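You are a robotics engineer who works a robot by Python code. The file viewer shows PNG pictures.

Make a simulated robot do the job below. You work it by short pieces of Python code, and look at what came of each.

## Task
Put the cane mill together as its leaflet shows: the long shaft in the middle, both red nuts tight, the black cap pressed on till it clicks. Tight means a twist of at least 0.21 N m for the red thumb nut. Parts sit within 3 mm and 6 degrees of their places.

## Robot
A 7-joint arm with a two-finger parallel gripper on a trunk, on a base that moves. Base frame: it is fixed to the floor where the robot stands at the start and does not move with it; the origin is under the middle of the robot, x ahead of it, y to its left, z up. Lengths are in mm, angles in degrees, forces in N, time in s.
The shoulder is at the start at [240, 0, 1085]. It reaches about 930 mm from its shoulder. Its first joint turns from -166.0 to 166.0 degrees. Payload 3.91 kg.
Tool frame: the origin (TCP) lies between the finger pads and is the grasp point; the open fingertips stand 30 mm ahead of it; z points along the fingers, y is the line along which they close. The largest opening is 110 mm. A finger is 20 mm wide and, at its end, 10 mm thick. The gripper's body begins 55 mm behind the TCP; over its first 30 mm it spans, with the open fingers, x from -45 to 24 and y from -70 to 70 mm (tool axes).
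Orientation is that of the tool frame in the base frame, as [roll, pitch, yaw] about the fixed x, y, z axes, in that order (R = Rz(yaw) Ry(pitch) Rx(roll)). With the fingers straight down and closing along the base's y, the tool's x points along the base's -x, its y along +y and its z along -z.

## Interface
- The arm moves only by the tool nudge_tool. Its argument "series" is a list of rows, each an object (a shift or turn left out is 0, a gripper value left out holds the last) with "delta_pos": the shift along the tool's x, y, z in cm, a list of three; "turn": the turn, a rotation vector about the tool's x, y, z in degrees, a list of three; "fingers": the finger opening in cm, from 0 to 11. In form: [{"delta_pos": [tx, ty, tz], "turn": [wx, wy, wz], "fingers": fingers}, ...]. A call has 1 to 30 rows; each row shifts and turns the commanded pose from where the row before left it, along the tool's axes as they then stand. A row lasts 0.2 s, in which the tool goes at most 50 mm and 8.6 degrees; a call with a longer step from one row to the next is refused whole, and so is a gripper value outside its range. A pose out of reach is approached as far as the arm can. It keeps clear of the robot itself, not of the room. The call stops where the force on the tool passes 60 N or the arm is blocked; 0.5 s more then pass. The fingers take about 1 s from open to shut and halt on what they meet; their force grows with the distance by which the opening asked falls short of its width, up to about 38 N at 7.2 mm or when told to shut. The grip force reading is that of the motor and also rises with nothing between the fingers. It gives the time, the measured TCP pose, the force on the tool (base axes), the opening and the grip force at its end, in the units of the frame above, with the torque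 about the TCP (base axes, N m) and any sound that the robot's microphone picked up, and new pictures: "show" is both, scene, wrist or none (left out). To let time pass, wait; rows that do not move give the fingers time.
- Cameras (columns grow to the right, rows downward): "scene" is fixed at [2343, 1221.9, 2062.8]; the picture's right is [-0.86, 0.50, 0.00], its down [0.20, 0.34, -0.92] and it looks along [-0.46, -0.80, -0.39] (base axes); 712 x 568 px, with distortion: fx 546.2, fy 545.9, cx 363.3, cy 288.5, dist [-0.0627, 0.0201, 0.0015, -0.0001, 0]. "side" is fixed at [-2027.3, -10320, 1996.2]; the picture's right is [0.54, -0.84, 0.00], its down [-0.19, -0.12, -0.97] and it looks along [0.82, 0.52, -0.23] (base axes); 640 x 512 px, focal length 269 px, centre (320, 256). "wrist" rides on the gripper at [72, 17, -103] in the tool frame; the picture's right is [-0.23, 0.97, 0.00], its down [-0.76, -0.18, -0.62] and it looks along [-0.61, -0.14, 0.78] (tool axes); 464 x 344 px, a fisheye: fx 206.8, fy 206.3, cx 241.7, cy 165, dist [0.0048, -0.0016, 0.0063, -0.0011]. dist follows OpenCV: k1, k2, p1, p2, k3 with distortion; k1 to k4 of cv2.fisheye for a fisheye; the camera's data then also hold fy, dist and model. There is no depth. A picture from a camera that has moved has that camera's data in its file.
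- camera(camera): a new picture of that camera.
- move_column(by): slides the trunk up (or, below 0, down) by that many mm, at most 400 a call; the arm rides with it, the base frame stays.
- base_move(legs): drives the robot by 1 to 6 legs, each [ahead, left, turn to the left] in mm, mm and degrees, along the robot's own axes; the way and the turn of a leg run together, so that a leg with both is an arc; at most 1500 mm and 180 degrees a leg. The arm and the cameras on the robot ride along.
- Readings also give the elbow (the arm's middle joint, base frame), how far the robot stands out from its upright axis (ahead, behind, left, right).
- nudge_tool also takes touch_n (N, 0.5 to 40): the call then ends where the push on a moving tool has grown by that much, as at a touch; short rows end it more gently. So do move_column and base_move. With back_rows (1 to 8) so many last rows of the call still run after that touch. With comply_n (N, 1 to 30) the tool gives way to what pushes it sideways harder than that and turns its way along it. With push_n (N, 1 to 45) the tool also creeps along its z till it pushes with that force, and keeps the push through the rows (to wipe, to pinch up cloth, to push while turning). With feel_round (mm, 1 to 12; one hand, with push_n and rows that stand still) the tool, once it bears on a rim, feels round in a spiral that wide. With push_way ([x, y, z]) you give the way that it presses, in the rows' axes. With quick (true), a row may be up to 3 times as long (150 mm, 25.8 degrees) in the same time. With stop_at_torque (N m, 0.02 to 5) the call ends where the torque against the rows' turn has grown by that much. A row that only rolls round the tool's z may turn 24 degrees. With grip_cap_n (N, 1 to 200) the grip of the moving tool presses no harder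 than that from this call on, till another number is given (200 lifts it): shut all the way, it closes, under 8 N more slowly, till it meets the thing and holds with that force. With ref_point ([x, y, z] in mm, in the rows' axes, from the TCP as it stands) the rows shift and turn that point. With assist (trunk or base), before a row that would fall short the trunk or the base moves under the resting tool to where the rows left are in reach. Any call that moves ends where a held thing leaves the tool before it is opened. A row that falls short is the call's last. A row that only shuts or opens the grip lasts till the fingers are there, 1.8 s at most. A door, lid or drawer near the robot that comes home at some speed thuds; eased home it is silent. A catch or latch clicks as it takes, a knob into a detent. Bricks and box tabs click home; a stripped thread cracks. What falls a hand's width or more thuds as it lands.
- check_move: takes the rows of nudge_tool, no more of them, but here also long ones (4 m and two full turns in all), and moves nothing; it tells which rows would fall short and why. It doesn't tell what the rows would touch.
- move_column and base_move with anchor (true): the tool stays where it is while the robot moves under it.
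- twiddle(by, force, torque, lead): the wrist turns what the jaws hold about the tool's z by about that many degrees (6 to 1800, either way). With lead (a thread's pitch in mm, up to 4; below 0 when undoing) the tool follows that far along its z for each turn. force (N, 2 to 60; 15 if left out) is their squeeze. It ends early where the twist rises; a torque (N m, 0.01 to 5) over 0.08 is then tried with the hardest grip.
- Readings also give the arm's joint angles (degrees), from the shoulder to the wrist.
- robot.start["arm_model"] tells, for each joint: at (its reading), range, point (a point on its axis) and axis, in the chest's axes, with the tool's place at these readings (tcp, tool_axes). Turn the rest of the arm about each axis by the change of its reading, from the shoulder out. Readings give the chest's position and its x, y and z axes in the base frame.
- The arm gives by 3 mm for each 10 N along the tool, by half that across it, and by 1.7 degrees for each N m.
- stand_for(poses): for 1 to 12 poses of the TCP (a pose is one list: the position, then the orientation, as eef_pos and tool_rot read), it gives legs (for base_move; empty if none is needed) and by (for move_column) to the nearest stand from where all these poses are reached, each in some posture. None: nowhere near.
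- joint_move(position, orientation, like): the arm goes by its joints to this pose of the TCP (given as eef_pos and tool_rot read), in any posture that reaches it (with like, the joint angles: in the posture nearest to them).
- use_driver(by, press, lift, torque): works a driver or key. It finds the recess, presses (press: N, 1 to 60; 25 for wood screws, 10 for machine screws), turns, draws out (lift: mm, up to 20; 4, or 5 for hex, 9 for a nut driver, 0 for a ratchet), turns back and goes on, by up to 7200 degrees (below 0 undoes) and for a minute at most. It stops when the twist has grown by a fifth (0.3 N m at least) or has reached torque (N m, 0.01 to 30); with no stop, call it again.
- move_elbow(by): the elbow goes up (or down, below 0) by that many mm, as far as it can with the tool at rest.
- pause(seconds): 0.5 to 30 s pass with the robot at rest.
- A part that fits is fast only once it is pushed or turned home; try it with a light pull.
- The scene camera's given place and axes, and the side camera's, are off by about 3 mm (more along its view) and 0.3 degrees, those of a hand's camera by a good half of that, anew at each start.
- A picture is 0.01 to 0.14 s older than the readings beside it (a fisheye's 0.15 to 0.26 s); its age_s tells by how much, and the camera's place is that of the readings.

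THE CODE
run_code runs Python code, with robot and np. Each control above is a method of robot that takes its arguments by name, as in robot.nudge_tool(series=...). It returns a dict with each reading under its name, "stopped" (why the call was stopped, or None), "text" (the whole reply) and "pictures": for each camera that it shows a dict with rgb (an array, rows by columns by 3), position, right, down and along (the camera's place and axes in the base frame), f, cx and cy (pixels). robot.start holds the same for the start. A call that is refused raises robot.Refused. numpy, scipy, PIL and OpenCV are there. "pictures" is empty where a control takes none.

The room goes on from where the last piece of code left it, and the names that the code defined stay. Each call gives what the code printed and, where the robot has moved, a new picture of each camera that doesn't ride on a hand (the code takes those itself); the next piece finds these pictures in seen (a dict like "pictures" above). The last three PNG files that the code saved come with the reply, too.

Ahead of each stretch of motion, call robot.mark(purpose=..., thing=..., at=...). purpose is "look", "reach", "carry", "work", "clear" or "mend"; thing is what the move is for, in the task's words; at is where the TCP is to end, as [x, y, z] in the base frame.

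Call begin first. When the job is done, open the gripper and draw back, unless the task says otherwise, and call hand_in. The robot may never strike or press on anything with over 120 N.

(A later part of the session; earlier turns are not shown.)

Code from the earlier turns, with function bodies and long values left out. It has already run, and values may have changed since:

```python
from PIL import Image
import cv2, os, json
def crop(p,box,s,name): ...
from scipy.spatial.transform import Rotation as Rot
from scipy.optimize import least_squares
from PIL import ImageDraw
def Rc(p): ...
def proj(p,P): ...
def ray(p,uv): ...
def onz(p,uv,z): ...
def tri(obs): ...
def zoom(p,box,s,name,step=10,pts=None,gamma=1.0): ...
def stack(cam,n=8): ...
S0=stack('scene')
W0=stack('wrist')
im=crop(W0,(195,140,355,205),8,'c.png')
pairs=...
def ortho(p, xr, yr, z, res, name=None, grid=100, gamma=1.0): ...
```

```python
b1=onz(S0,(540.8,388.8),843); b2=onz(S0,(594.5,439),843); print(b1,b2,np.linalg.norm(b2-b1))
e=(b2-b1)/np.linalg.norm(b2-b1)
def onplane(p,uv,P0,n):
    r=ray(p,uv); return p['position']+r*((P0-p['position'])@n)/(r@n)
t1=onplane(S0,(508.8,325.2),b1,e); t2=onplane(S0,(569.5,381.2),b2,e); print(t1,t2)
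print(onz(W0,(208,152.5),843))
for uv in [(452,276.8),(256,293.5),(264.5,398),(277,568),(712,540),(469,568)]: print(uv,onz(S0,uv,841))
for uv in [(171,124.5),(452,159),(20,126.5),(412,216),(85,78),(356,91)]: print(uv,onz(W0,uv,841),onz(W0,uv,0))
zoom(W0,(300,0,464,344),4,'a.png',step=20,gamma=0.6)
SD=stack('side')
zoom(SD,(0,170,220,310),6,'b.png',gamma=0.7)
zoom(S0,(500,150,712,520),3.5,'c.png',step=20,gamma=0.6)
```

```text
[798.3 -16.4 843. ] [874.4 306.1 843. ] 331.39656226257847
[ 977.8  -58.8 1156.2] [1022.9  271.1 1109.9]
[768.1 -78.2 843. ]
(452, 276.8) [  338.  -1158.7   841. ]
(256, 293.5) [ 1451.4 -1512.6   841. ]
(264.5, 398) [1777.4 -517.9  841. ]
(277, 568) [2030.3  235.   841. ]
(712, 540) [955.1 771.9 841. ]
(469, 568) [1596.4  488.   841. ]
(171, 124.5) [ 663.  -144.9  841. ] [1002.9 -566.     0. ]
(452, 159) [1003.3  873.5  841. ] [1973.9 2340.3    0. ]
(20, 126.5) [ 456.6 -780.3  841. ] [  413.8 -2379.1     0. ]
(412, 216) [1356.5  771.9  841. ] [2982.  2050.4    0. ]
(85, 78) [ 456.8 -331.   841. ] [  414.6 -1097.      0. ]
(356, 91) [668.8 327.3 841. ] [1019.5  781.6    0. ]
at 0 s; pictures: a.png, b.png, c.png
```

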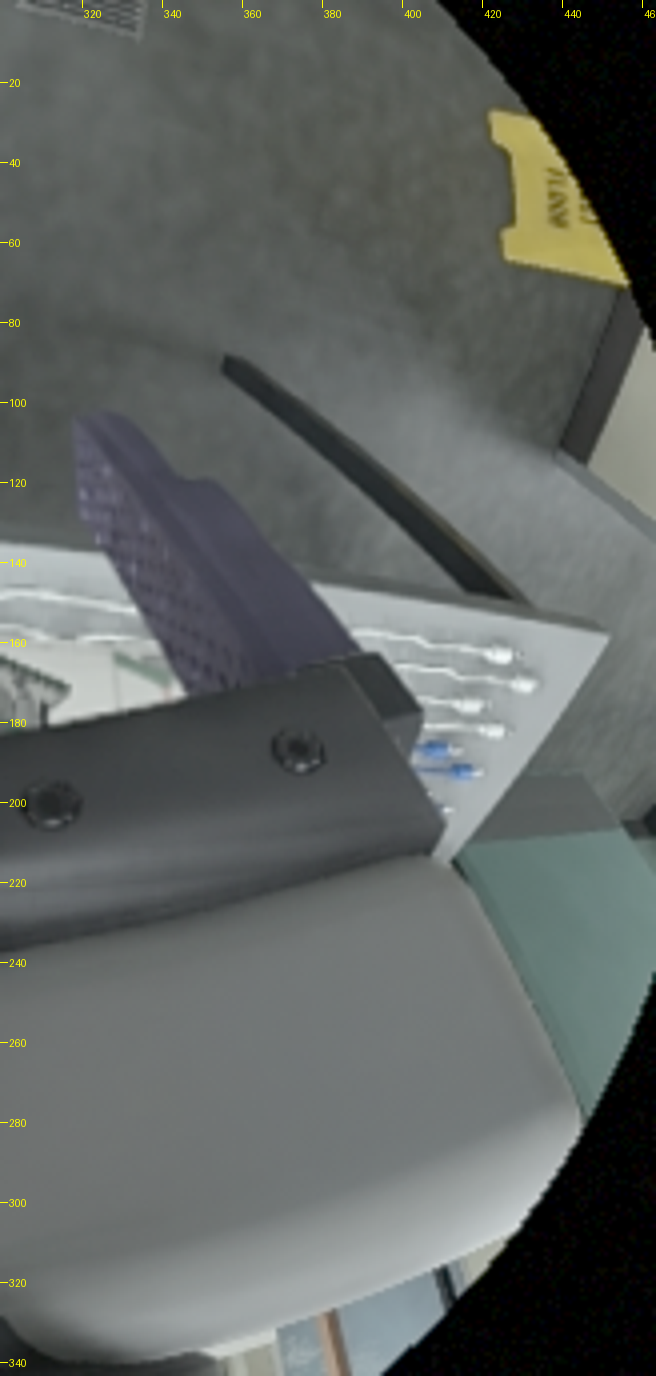

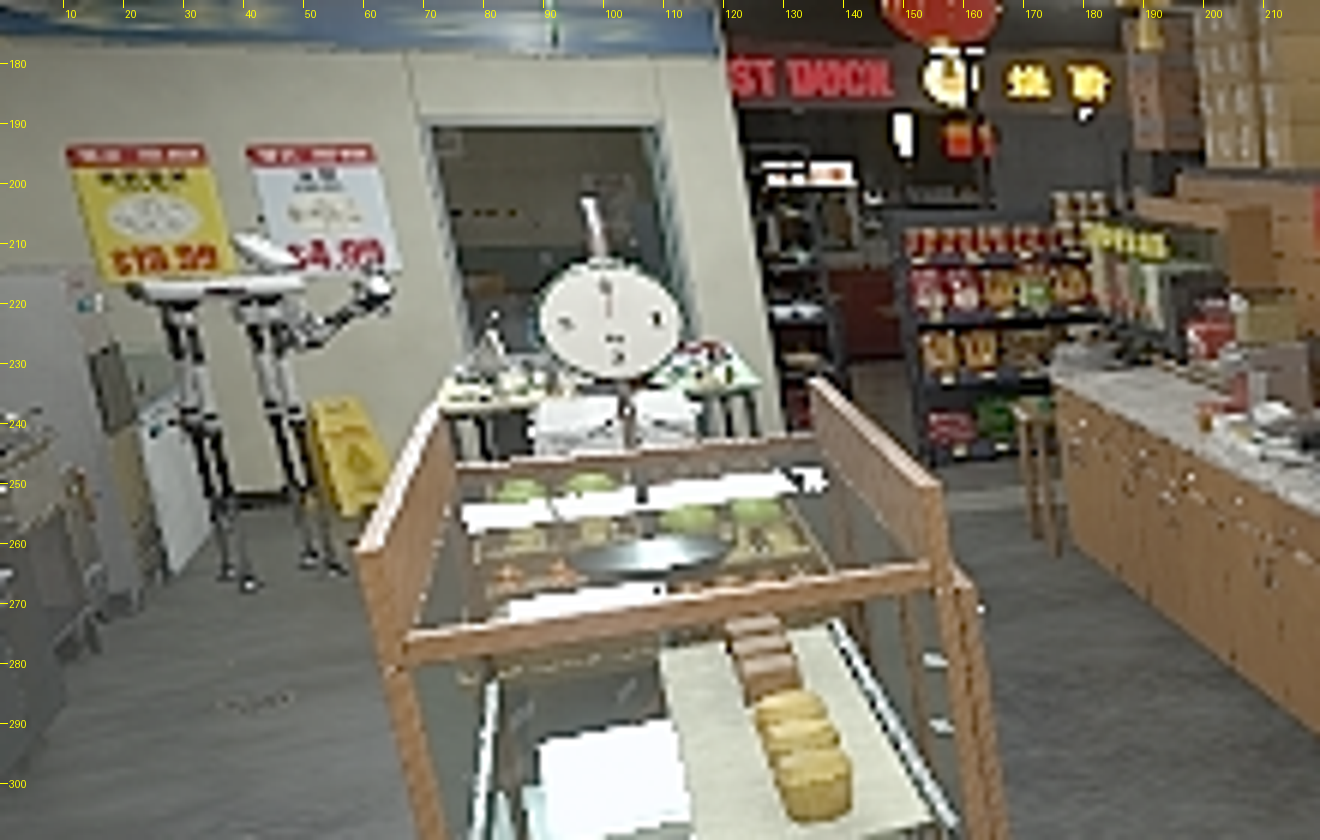

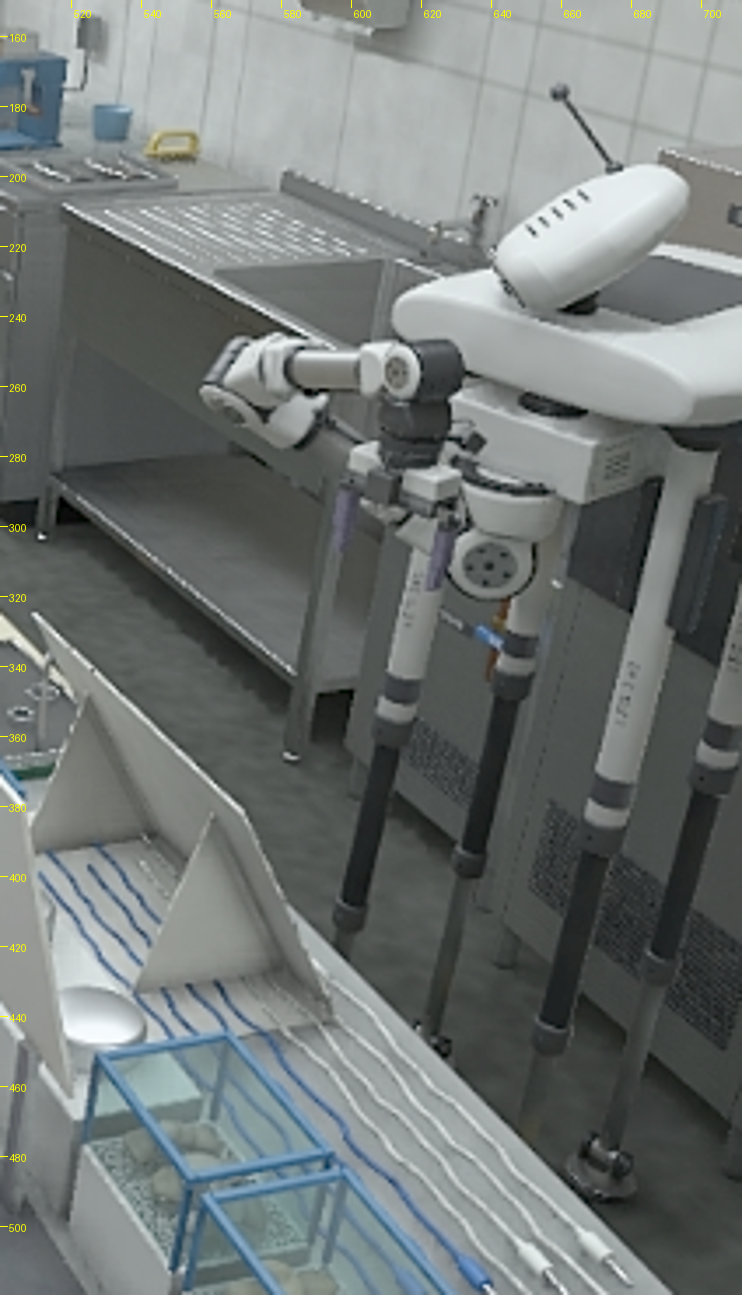

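```python
LOG=[]
st=dict(robot.start)
def Rof(r): return Rot.from_euler('xyz',r,degrees=True).as_matrix()
def eul(R): return Rot.from_matrix(R).as_euler('xyz',degrees=True)
def upd(r,quiet=False):
    global st
    st=dict(st); st.update({k:v for k,v in r.items() if k!='pictures'}); LOG.append({k:v for k,v in r.items() if k!='pictures'})
    if not quiet: print(r['text'].replace('\n',' | '))
    return r
def cur(): return np.array(st['eef_pos'],float),Rof(st['tool_rot'])
def Rz(a): return Rot.from_euler('z',a,degrees=True).as_matrix()
def Ry(a): return Rot.from_euler('y',a,degrees=True).as_matrix()
def Rx(a): return Rot.from_euler('x',a,degrees=True).as_matrix()
RD=np.diag([-1.,1,-1])
def TR(yaw,tilt=0,side=0):
    # fingers down, camera on the side away from heading yaw; tilt>0 swings the fingers towards the heading
    return Rz(yaw)@Rx(side)@Ry(-tilt)@RD
def path(wps,start=None,f0=None,v=40.,w=7.5,blend=40.,ease=True):
    # wps: list of (p,R,fingers mm or None). gives poses, one a row
    p0,R0=start if start is not None else cur()
    P=[np.array(p0,float)]; Rs=[R0]; F=[f0]
    for q in wps:
        P.append(np.array(q[0],float)); Rs.append(q[1] if q[1] is not None else Rs[-1]); F.append(q[2] if len(q)>2 and q[2] is not None else F[-1])
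    T=[0]
    for i in range(1,len(P)):
        vv=wps[i-1][3] if len(wps[i-1])>3 else v
        a=np.degrees(Rot.from_matrix(Rs[i-1].T@Rs[i]).magnitude()); T.append(T[-1]+max(np.linalg.norm(P[i]-P[i-1])/vv,a/w,1e-3))
    T=np.array(T)
    def at(t):
        t=min(max(t,0),T[-1]); i=min(np.searchsorted(T,t,side='right'),len(T)-1); s=(t-T[i-1])/(T[i]-T[i-1])
        return P[i-1]+s*(P[i]-P[i-1]), Rs[i-1]@Rot.from_rotvec(s*Rot.from_matrix(Rs[i-1].T@Rs[i]).as_rotvec()).as_matrix(), F[i]
    sm=1.5 if ease and T[-1]>1.5 else 0.
    n=int(np.ceil(T[-1]+sm-1e-6)); out=[]
    for k in range(1,n+1):
        t=k/n*(T[-1]+sm)
        ts=t-np.linspace(0,sm,7) if sm>0 else [t]
        qs=[at(x) for x in ts]
        out.append((np.mean([q[0] for q in qs],0),Rot.from_matrix(np.array([q[1] for q in qs])).mean().as_matrix(),qs[0][2]))
    return out
def torows(poses,start=None):
    p,R=start if start is not None else cur(); rows=[]
    for q,Q,f in poses:
        r={'delta_pos':[round(float(x),4) for x in R.T@(q-p)/10],'turn':[round(float(x),4) for x in Rot.from_matrix(R.T@Q).as_rotvec(degrees=True)]}
        if f is not None: r['fingers']=round(f/10,3)
        rows.append(r); p,R=q,Q
    return rows
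def chk(wps,**k):
    p,R=cur(); ps=[]
    for q in wps: R=q[1] if q[1] is not None else R; ps.append((np.array(q[0],float),R,None))
    r=robot.check_move(series=torows(ps)); print(r['text']); return r
def go(wps,v=40.,w=7.5,ease=True,quiet=False,**kw):
    rows=torows(path(wps,v=v,w=w,ease=ease))
    for i in range(0,len(rows),30):
        r=robot.nudge_tool(series=rows[i:i+30],**kw); upd(r,quiet or (i+30<len(rows) and not r['stopped']))
        if r['stopped']: print('STOPPED',r['stopped']); break
    return r
def mark(purpose,thing,at): robot.mark(purpose=purpose,thing=thing,at=[round(float(x),1) for x in at])
CAM=np.array([72.,17,-103])
def rect(p,O,ex,ey,W,H,res,name=None):
    us=np.arange(0,W,res); vs=np.arange(0,H,res); U,V=np.meshgrid(us,vs)
    P=O+U.ravel()[:,None]*ex+V.ravel()[:,None]*ey
    uv=proj(p,P).astype(np.float32)
    a=cv2.remap(p['rgb'],uv[:,0].reshape(U.shape),uv[:,1].reshape(U.shape),cv2.INTER_LANCZOS4)
    if name: Image.fromarray(a).save(name)
    return a
R1=TR(-16,40); C1=np.array([663,150,1117.]); p1=C1-R1@CAM; print(p1)
c=chk([(p1,R1)]); print(c.keys())
```

```text
[ 775.   100.2 1084.4]
every row is in reach
dict_keys(['stopped', 'text', 'every row is in reach', 'pictures'])
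at 0 s; pictures: scene, side
```

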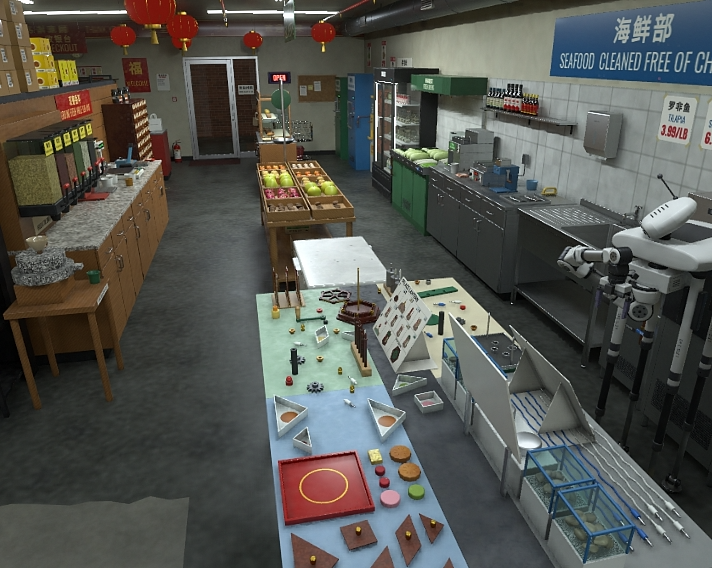

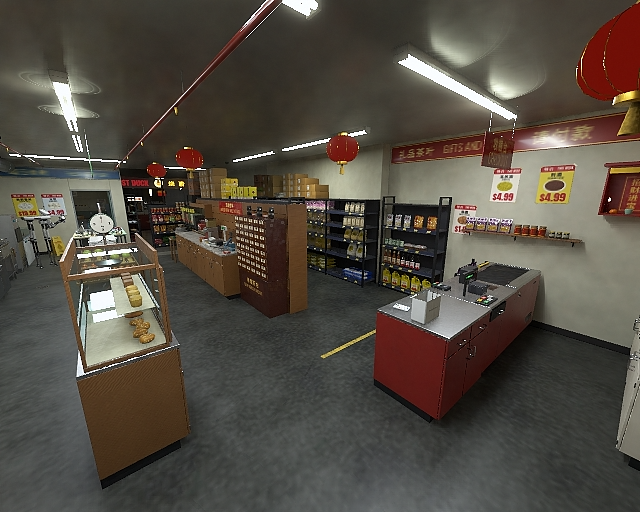

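```python
mark('look','leaflet',p1)
go([(p1,R1)])
W1=stack('wrist',12)
Image.fromarray(W1['rgb']).rotate(180).resize((464*3,344*3),Image.LANCZOS).save('a.png')
lex=-np.array([0.27,0.963,0]); lup=np.array([0.5*0.963,-0.5*0.27,0.866])
LO=np.array([874,306,843.])+lup*350-lex*20
rect(W1,LO,lex,-lup,450,370,0.33,'b.png');
```

```text
clock: 2.1 | eef_pos: [773.6, 103.4, 1085.7] | tool_rot: [179.6, 39.9, 163.8] | wrist_force: [0.1, 0.0, 0.5] | ft_torque: [-0.01, 0.01, 0.0] | opening: 109.9 | grip_force: 0.2 | joint angles: [41.7, 111.1, -79.4, 112.5, -106.5, 90.1, -91.3] | elbow: [508.2, -196.0, 1219.5] | joints allow a turn about the tool's z of: [270.0, -80.0] | trunk travel left (down, up): [-600.0, 82.0] | robot x, y, heading: [-0.7, 3.1, 0.0] | stands out: [818.0, 340.0, 340.0, 340.0] | chest position: [140.4, -0.6, 1084.0] | chest axes: [[1.0, 0.0, 0.0001], [0.0, 1.0, 0.0], [-0.0001, 0.0, 1.0]]
at 2 s; pictures: scene, side, a.png, b.png
```

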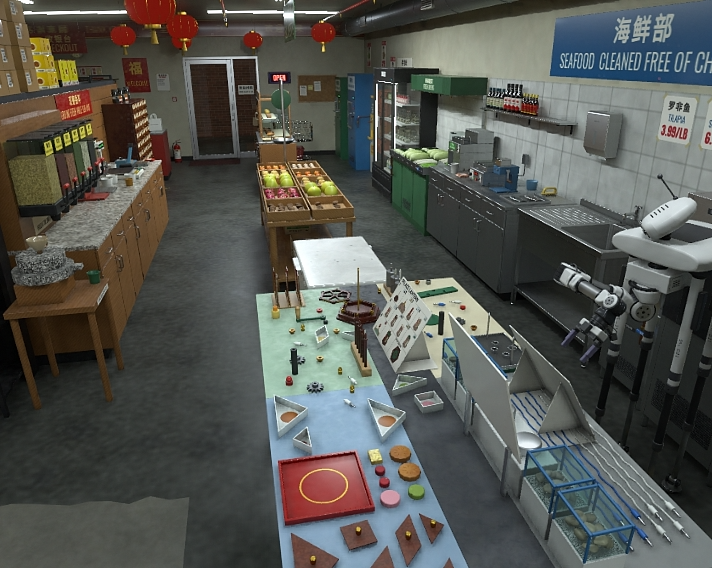

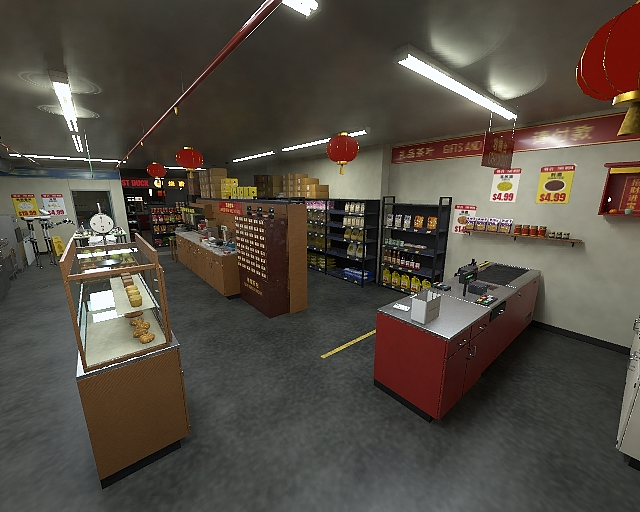

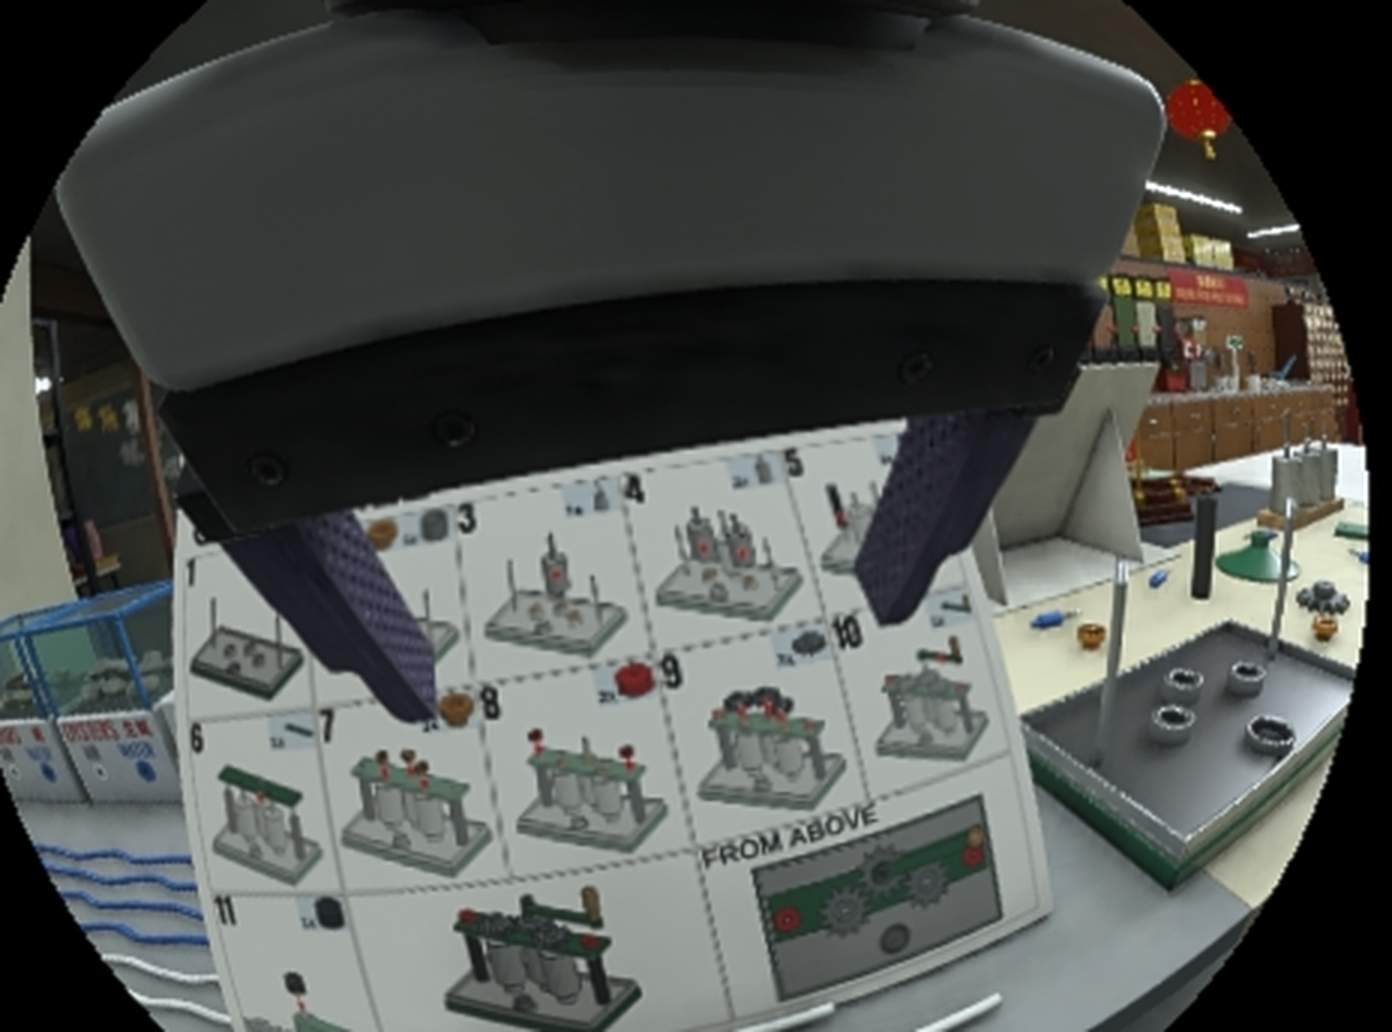

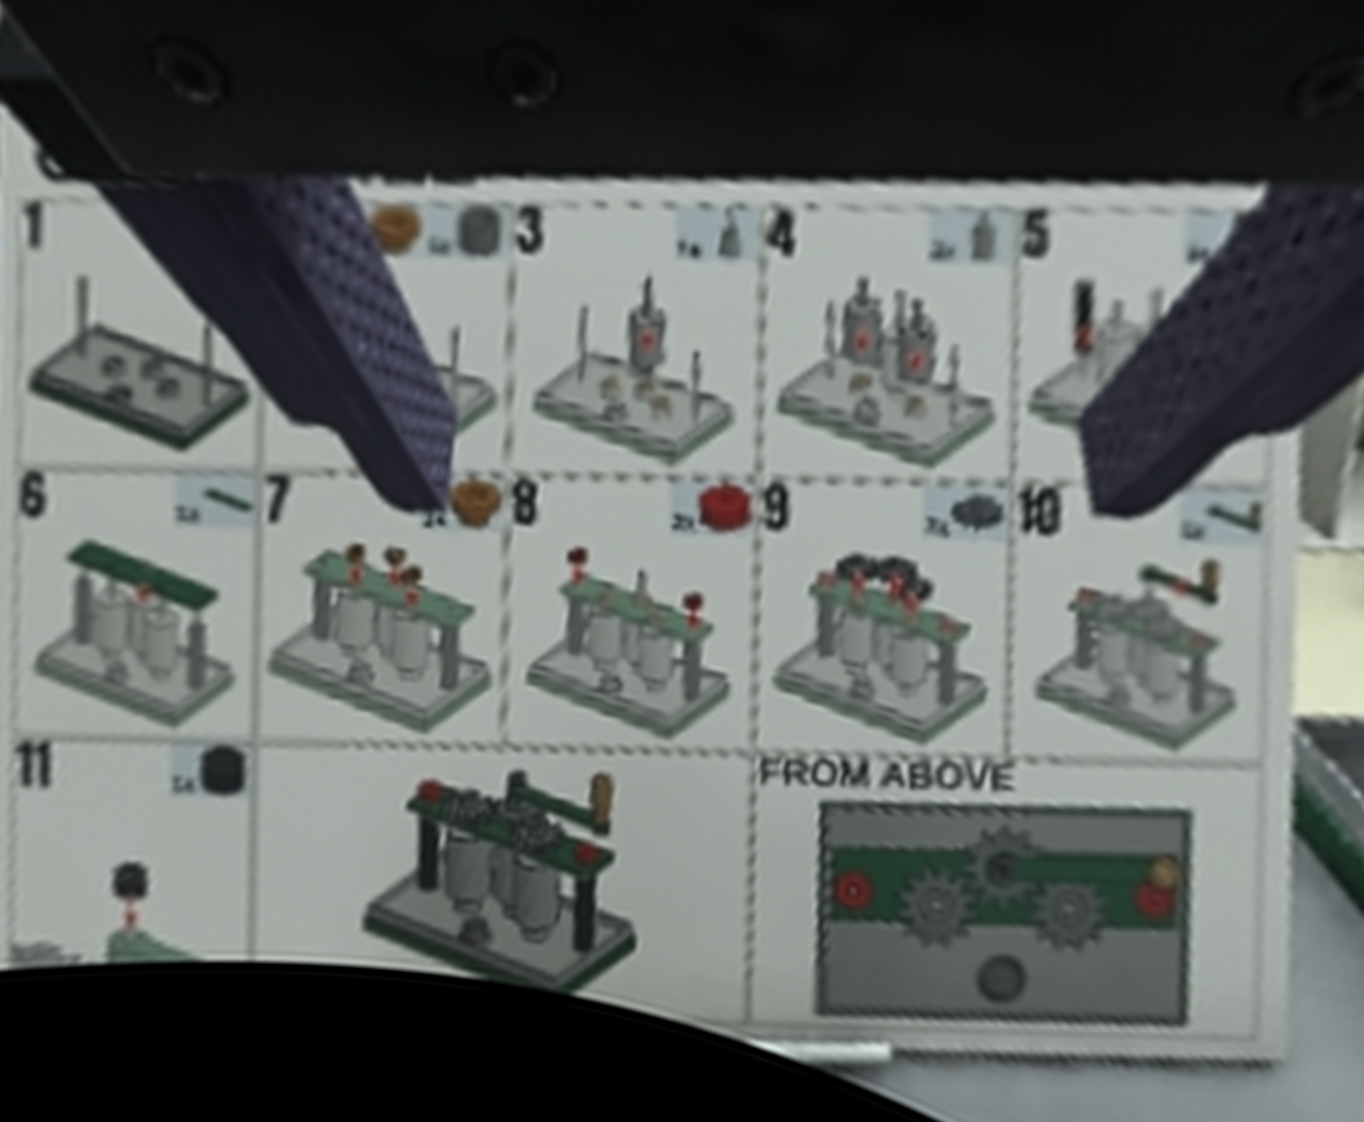

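```python
def enh(a,lo=10,hi=185):
    return np.clip((a.astype(float)-lo)/(hi-lo)*255,0,255).astype(np.uint8)
a=rect(W1,LO+lex*110-lup*60,lex,-lup,220,105,0.16); Image.fromarray(enh(a)).save('a.png')
a=rect(W1,LO+lex*110-lup*240,lex,-lup,320,110,0.22); Image.fromarray(enh(a)).save('b.png')
TO=np.array([338,-1159,0.]); HD=-17.7; TU=Rz(HD)[:,0]; TV=Rz(HD)[:,1]
def T2B(u,v,z): return TO+u*TU+v*TV+np.array([0,0,z])
def B2T(P): P=np.array(P,float); return np.stack([(P-TO)@TU,(P-TO)@TV,P[...,2]],-1)
def orthoT(p,ur,vr,z,res,name=None,grid=100,gamma=1.0):
    us=np.arange(ur[1],ur[0],-res); vs=np.arange(vr[1],vr[0],-res)
    U,V=np.meshgrid(us,vs,indexing='ij'); P=TO+U.ravel()[:,None]*TU+V.ravel()[:,None]*TV+np.array([0,0,z])
    uv=proj(p,P).astype(np.float32)
    a=cv2.remap(p['rgb'],uv[:,0].reshape(U.shape),uv[:,1].reshape(U.shape),cv2.INTER_CUBIC)
    if gamma!=1: a=(255*(a/255.)**gamma).astype(np.uint8)
    im=Image.fromarray(a); d=ImageDraw.Draw(im)
    if grid:
        for x in np.arange(np.ceil(ur[0]/grid)*grid,ur[1],grid):
            r=(ur[1]-x)/res; d.line([0,r,10,r],fill=(255,0,255)); d.text((12,r-5),'%d'%x,fill=(255,0,255))
            for y in np.arange(np.ceil(vr[0]/grid)*grid,vr[1],grid):
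                c=(vr[1]-y)/res; d.line([c-2,r,c+2,r],fill=(255,0,255)); d.line([c,r-2,c,r+2],fill=(255,0,255))
        for y in np.arange(np.ceil(vr[0]/grid)*grid,vr[1],grid):
            c=(vr[1]-y)/res; d.line([c,0,c,10],fill=(255,0,255)); d.text((c+2,10),'%d'%y,fill=(255,0,255))
    if name: im.save(name)
    return im
orthoT(S0,(-100,1250),(-150,2200),841,1.7,'c.png')
print(onz(S0,(672,489),0),onz(S0,(624,451),0))
```

```text
[-151.1  162.2    0. ] [-197.6 -165.7    0. ]
at 2 s; pictures: a.png, b.png, c.png
```

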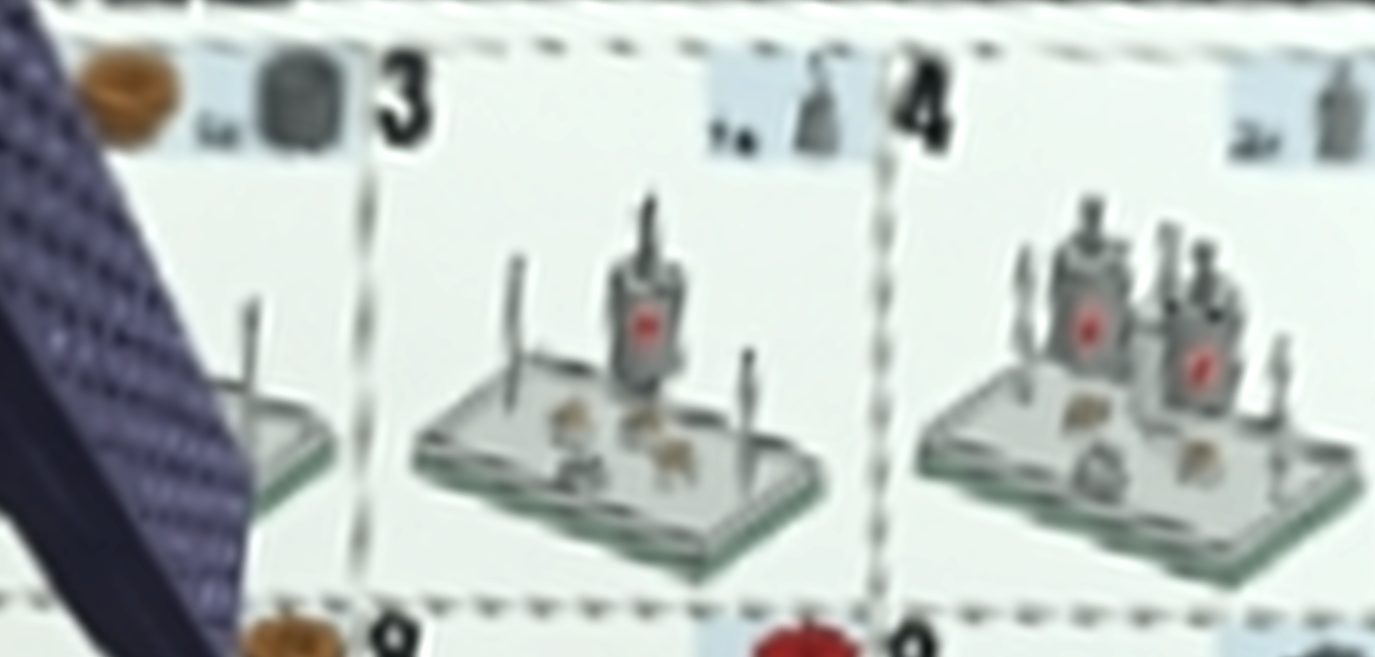

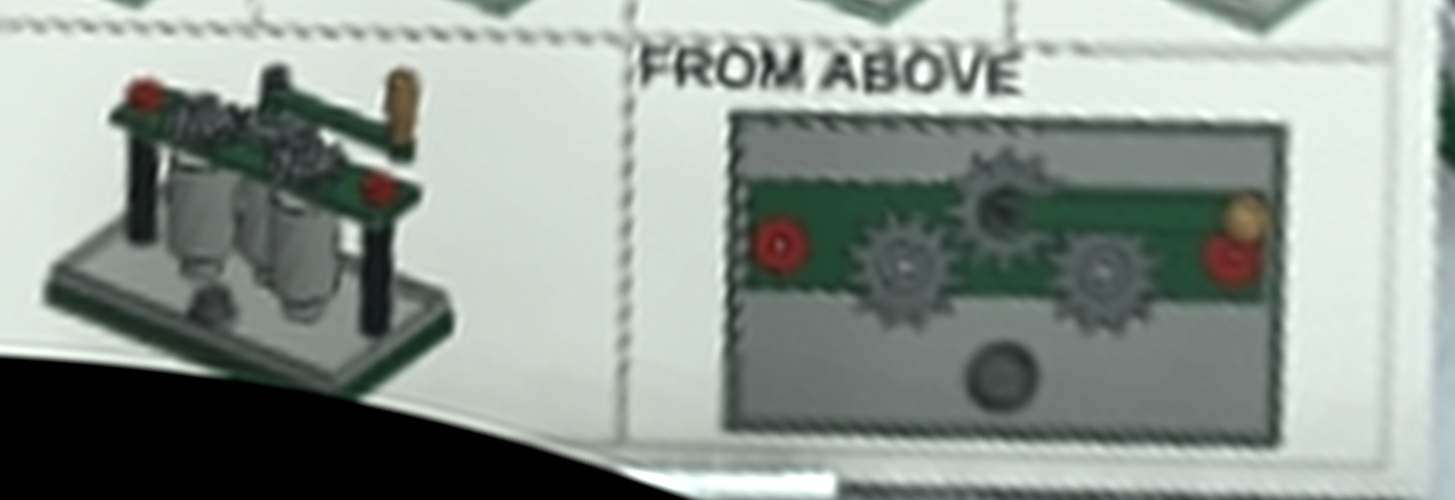

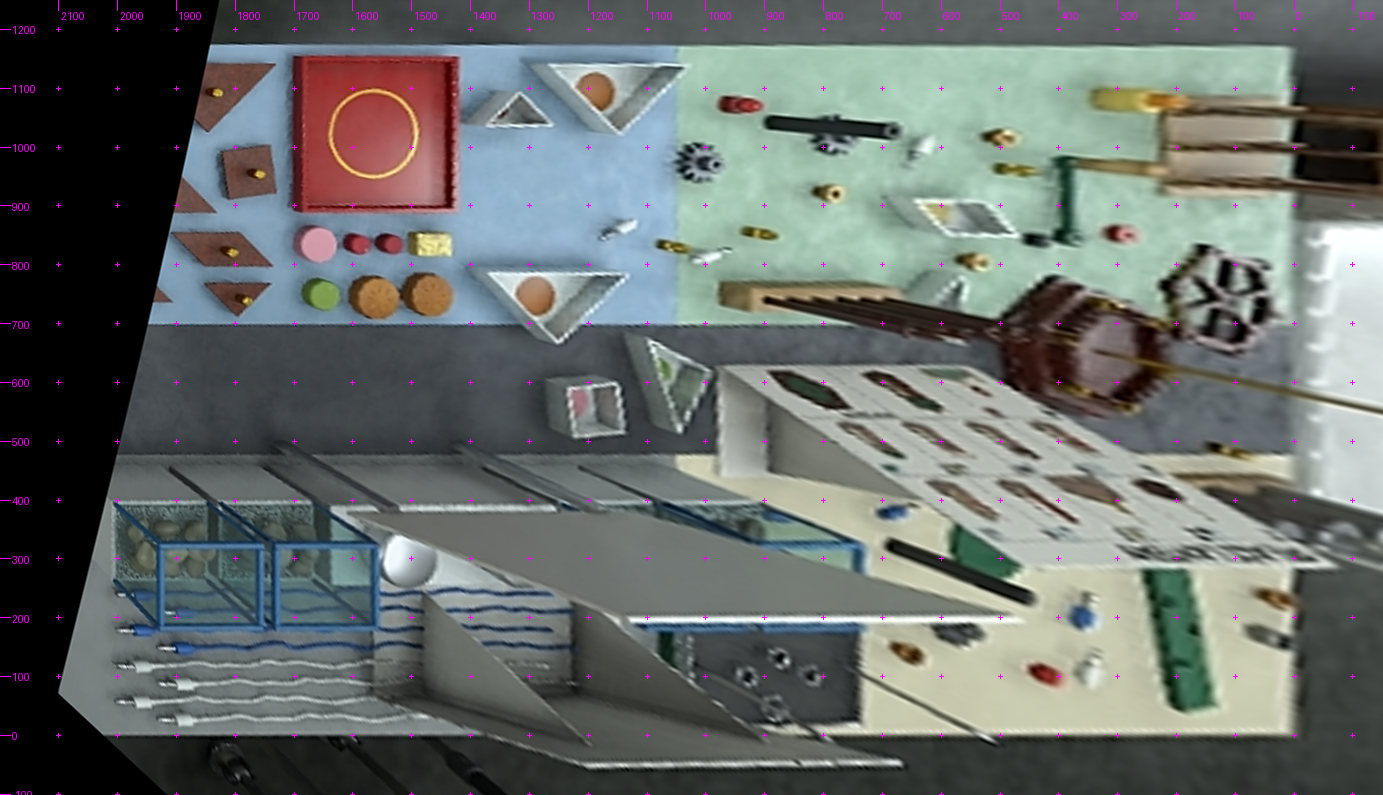

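```python
zoom(W1,(0,40,130,220),7,'a.png',step=5)
zoom(W0,(0,170,70,240),12,'b.png',step=5)
zoom(S0,(372,255,442,305),14,'c.png',step=5)
```

```text
at 2 s; pictures: a.png, b.png, c.png
```

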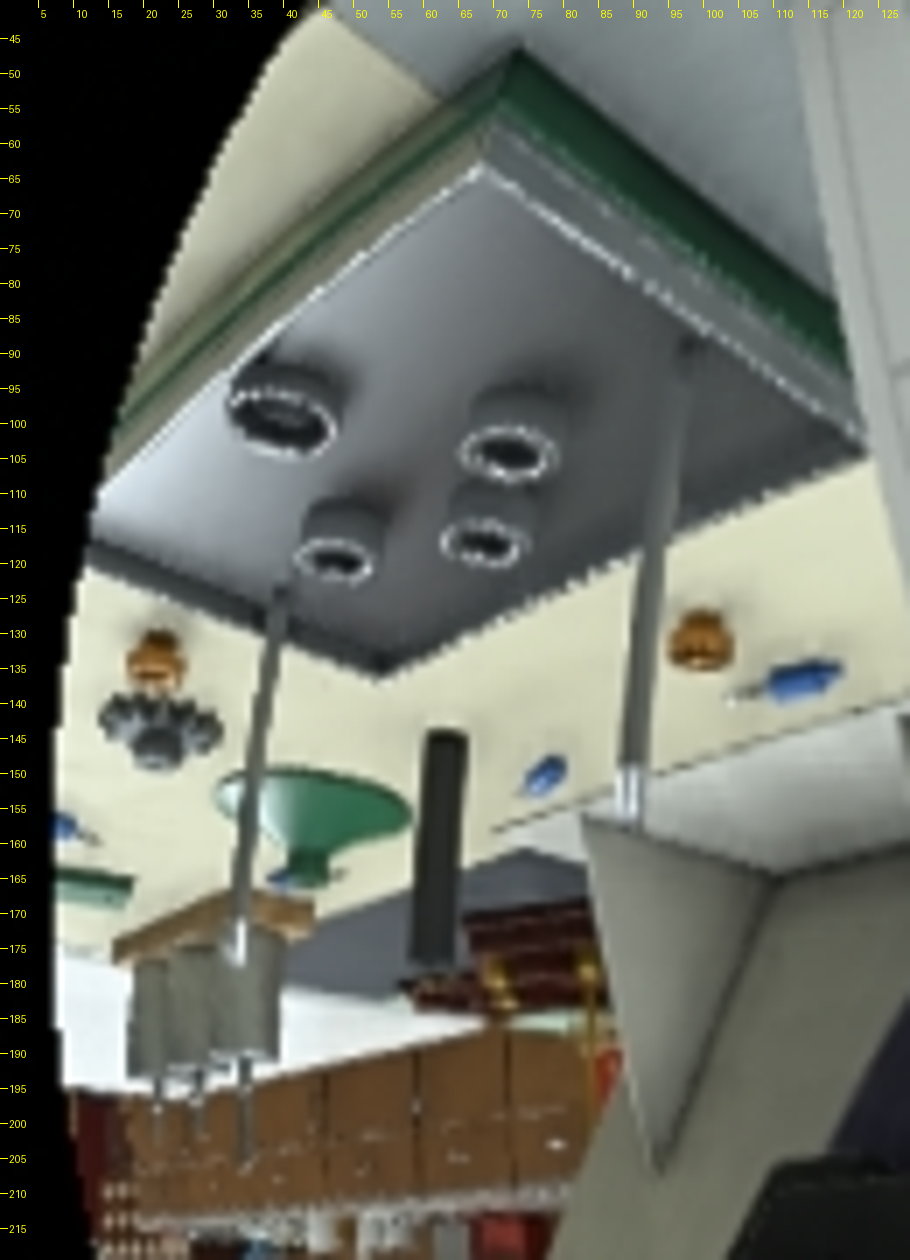

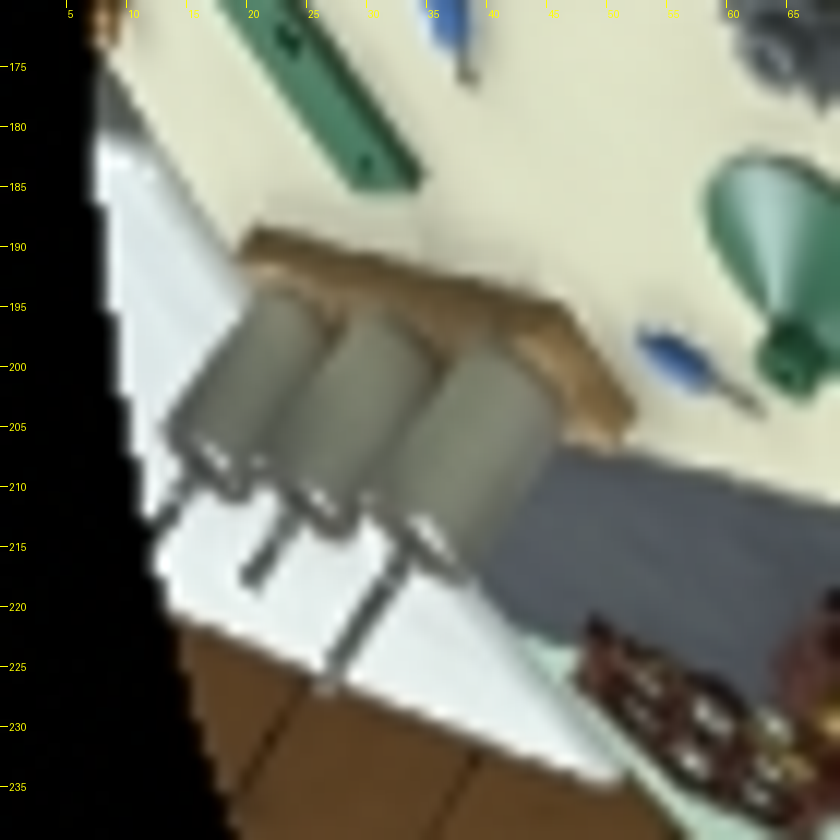

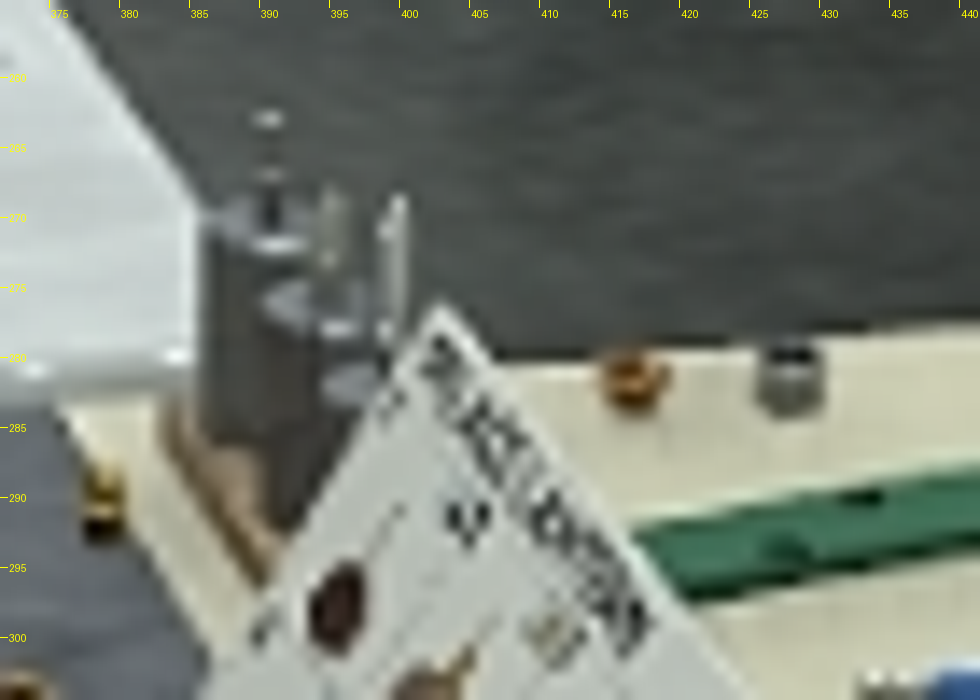

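```python
obs={'seatR':[(S0,(494.5,341.8)),(W0,(119.8,170.5)),(W1,(46.7,119.2))],
'seatM':[(S0,(493.6,348)),(W1,(68,116.6))],'seatL':[(S0,(505,352.8)),(W1,(71.6,103.8))],
'drain':[(S0,(511,346.8)),(W0,(130.7,155)),(W1,(39,99.3))],
'rodR':[(S0,(488.5,312)),(W0,(85.5,201.5)),(W1,(32.8,177))],'rodL':[(S0,(513.5,337.5)),(W1,(88.8,157))],
'rolL':[(S0,(399.4,268.3)),(W0,(26.2,226.3)),(W1,(34,206.3))],'rolM':[(S0,(394.6,267.8)),(W0,(19.8,217.8)),(W1,(27.7,201))],'rolR':[(S0,(390.1,262.6)),(W1,(21.6,201.3))],
'bushA':[(S0,(472.8,326)),(W0,(76.6,165.8)),(W1,(21.3,135))],'spacer':[(S0,(440.5,311)),(W0,(83.5,219)),(W1,(61,177))]}
for k,o in obs.items():
    X,e=tri(o); print(k,X,B2T(X),e)
for k,p,uv,z in [('bushB',W1,(99.3,132),858),('bushC',S0,(416.3,280.5),858),('strainer',S0,(427.4,279.5),865)]: print(k,onz(p,uv,z),B2T(onz(p,uv,z)))
print('lantern leaflet',B2T(onz(S0,(372.3,327),842)),B2T(onz(S0,(395,372),842)),B2T(onplane(S0,(402.5,276.3),onz(S0,(372.3,327),842),TV)))
print('sink',[B2T(onz(S0,q,0)) for q in [(511.5,303),(583,366),(640,410)]])
print('board',B2T(onplane(S0,(448,311.5),T2B(0,1070,0),TV)),B2T(tri([(S0,(448,311.5)),(W1,(93.4,206.5))])[0]))
```

```text
seatR [ 740.8 -353.2  881. ] [138.7 890.2 881. ] [array([0.3, 0.5]), array([-0.5,  0.6]), array([-0.1,  0.1])]
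seatM [ 786.  -311.2  882.6] [169.  943.9 882.6] [array([0.1, 0.4]), array([-0.3,  0.7])]
seatL [ 773.  -253.   882.5] [138.9 995.4 882.5] [array([0.1, 0.5]), array([-0.4,  1.1])]
drain [ 702.6 -286.3  875.3] [ 82.  942.2 875.3] [array([0.4, 0.7]), array([-0.6,  0.5]), array([-0.3,  0.8])]
rodR [ 733.1 -418.5 1004.6] [ 151.3  825.6 1004.6] [array([ 0.2, -0.2]), array([-0.2,  0.1]), array([ 0.3, -0.5])]
rodL [ 803.9 -188.8 1002.8] [ 148.9 1066.  1002.8] [array([ 0., -1.]), array([ 1. , -2.1])]
rolL [  815.1 -1025.1  1029.6] [ 413.8  272.7 1029.6] [array([-0. ,  0.2]), array([0. , 0.2]), array([-0.2,  0.1])]
rolM [  788.  -1112.8   998.5] [414.6 180.9 998.5] [array([-0.1,  0.2]), array([0.3, 0.2]), array([-0.5,  0.3])]
rolR [  760.8 -1200.1   994.6] [415.3  89.4 994.6] [array([-0.1,  0.4]), array([-0.2,  0.5])]
bushA [ 692.9 -556.1  858.8] [154.8 682.2 858.8] [array([0.1, 0.6]), array([-0.2,  0.3]), array([-0.3,  0.6])]
spacer [ 859.5 -605.2  959. ] [328.4 686.1 959. ] [array([0.1, 0.7]), array([-0.2,  0.7]), array([-0.5,  0.1])]
bushB [ 916.8 -395.6  858. ] [319.3 903.3 858. ]
bushC [  584.6 -1184.4   858. ] [242.7  50.7 858. ]
strainer [  529.5 -1150.6   865. ] [179.9  66.2 865. ]
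lantern leaflet [625.4 547.5 842. ] [628.3 974.1 842. ] [ 478.6  547.5 1097.5]
sink [array([-1116.5, -1252.3,     0. ]), array([-1120.9,  -112.5,     0. ]), array([-1169.7,   458.4,     0. ])]
board [ 447.8 1070.  1150. ] [ 355.3  849.1 1054.5]
at 2 s; pictures: none, as the robot has not moved
```

```python
legs={(1,-1):[(620,321),(599.3,411)],(-1,-1):[(646,345),(633.6,396)],(1,1):[(680,347),(657.5,446)],(-1,1):[(705,368),(687.5,426)]}
def res(x):
    o=[]
    for (sx,sy),uvs in legs.items():
        for uv in uvs:
            r=ray(S0,uv)[:2]; r/=np.linalg.norm(r); d=np.array([sx*x[0]+x[2],sy*x[1]])-S0['position'][:2]; o.append(d[0]*r[1]-d[1]*r[0])
    return o
s=least_squares(res,[170,170,0]); print(s.x,np.array(res(s.x)))
a=np.linspace(0,2*np.pi,40)
pts=np.concatenate([np.stack([340*np.cos(a),340*np.sin(a),np.full(40,z)],1) for z in(0,841,1330)])
zoom(S0,(530,160,712,568),3,'a.png',step=20,gamma=0.6,pts=pts);
```

```text
[136.6 155.7  -4.5] [-2.7  6.4 -3.  -0.7  5.  -9.7  0.7  3.8]
at 2 s; pictures: a.png
```

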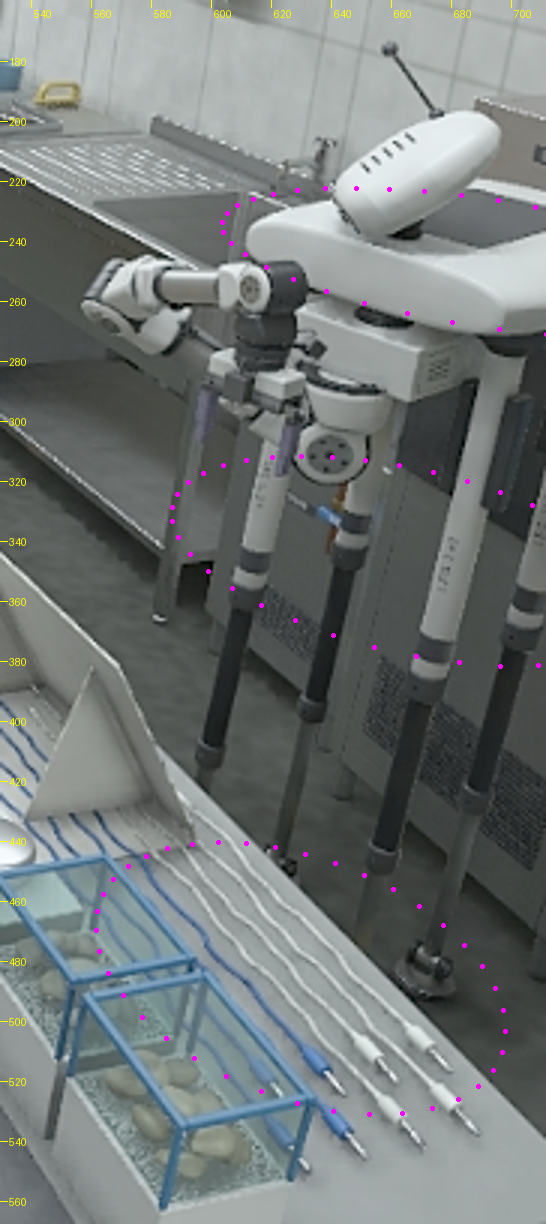

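```python
def basepose(): x,y,h=st['robot x, y, heading']; return np.array([x,y,0.]),h
def leg_to(p0,h0,p1,h1):
    th=np.radians(h1-h0); d=Rz(-h0)@(np.array(p1)-np.array(p0))
    if abs(th)>1e-6: d=Rz(-np.degrees(th)/2)@d*(th/2)/np.sin(th/2)
    return [round(float(d[0]),1),round(float(d[1]),1),round(float(h1-h0),2)]
b0,h0=basepose()
pt=b0+np.array([480,260,1070.])
stand=T2B(-370,490,0)
mid=b0+Rz(HD/2)@np.array([0,-150,0.])
legs=[leg_to(b0,h0,mid,HD),leg_to(mid,HD,stand,HD)]; print(legs)
mark('reach','bush',T2B(110,750,1070))
go([(pt,TR(0),60)])
r=upd(robot.base_move(legs=legs))
print(B2T(basepose()[0]),B2T(cur()[0]))
W2=stack('wrist')
def show(p,name='a.png',s=3): Image.fromarray(p['rgb']).rotate(180).resize((int(464*s),int(344*s)),Image.LANCZOS).save(name)
show(W2)
```

```text
[[0.0, -150.6, -17.7], [282.9, -365.9, 0.0]]
clock: 4.6 | eef_pos: [484.6, 259.8, 1068.7] | tool_rot: [-179.7, 0.4, 180.0] | wrist_force: [0.1, 0.2, 0.4] | ft_torque: [-0.03, -0.02, -0.02] | opening: 59.9 | grip_force: 0.1 | joint angles: [20.4, 109.2, -68.0, 123.6, -62.1, 96.8, -71.5] | elbow: [565.4, -86.1, 1214.0] | joints allow a turn about the tool's z of: [250.0, -100.0] | trunk travel left (down, up): [-600.0, 82.0] | robot x, y, heading: [-0.7, 3.1, 0.0] | stands out: [639.0, 340.0, 340.0, 340.0] | chest position: [140.0, -0.6, 1084.5] | chest axes: [[1.0, 0.0, 0.0], [0.0, 1.0, 0.0], [0.0, 0.0, 1.0]]
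clock: 9.5 | eef_pos: [682.1, -487.7, 1067.8] | tool_rot: [-179.7, 0.4, 162.5] | wrist_force: [-0.7, -0.2, -0.5] | ft_torque: [-0.05, 0.0, -0.03] | opening: 59.9 | grip_force: 0.0 | joint angles: [20.5, 109.1, -68.1, 123.7, -62.2, 96.8, -71.5] | elbow: [655.7, -844.4, 1218.0] | trunk travel left (down, up): [-600.0, 82.0] | robot x, y, heading: [139.3, -591.6, -17.7] | stands out: [639.0, 340.0, 340.0, 340.0] | chest position: [277.1, -631.6, 1084.1] | chest axes: [[0.9539, -0.3002, 0.0005], [0.3002, 0.9539, -0.0005], [-0.0003, 0.0007, 1.0]]
[-361.8  480.1    0. ] [ 123.7  744.1 1067.8]
at 10 s; pictures: scene, side, a.png
```

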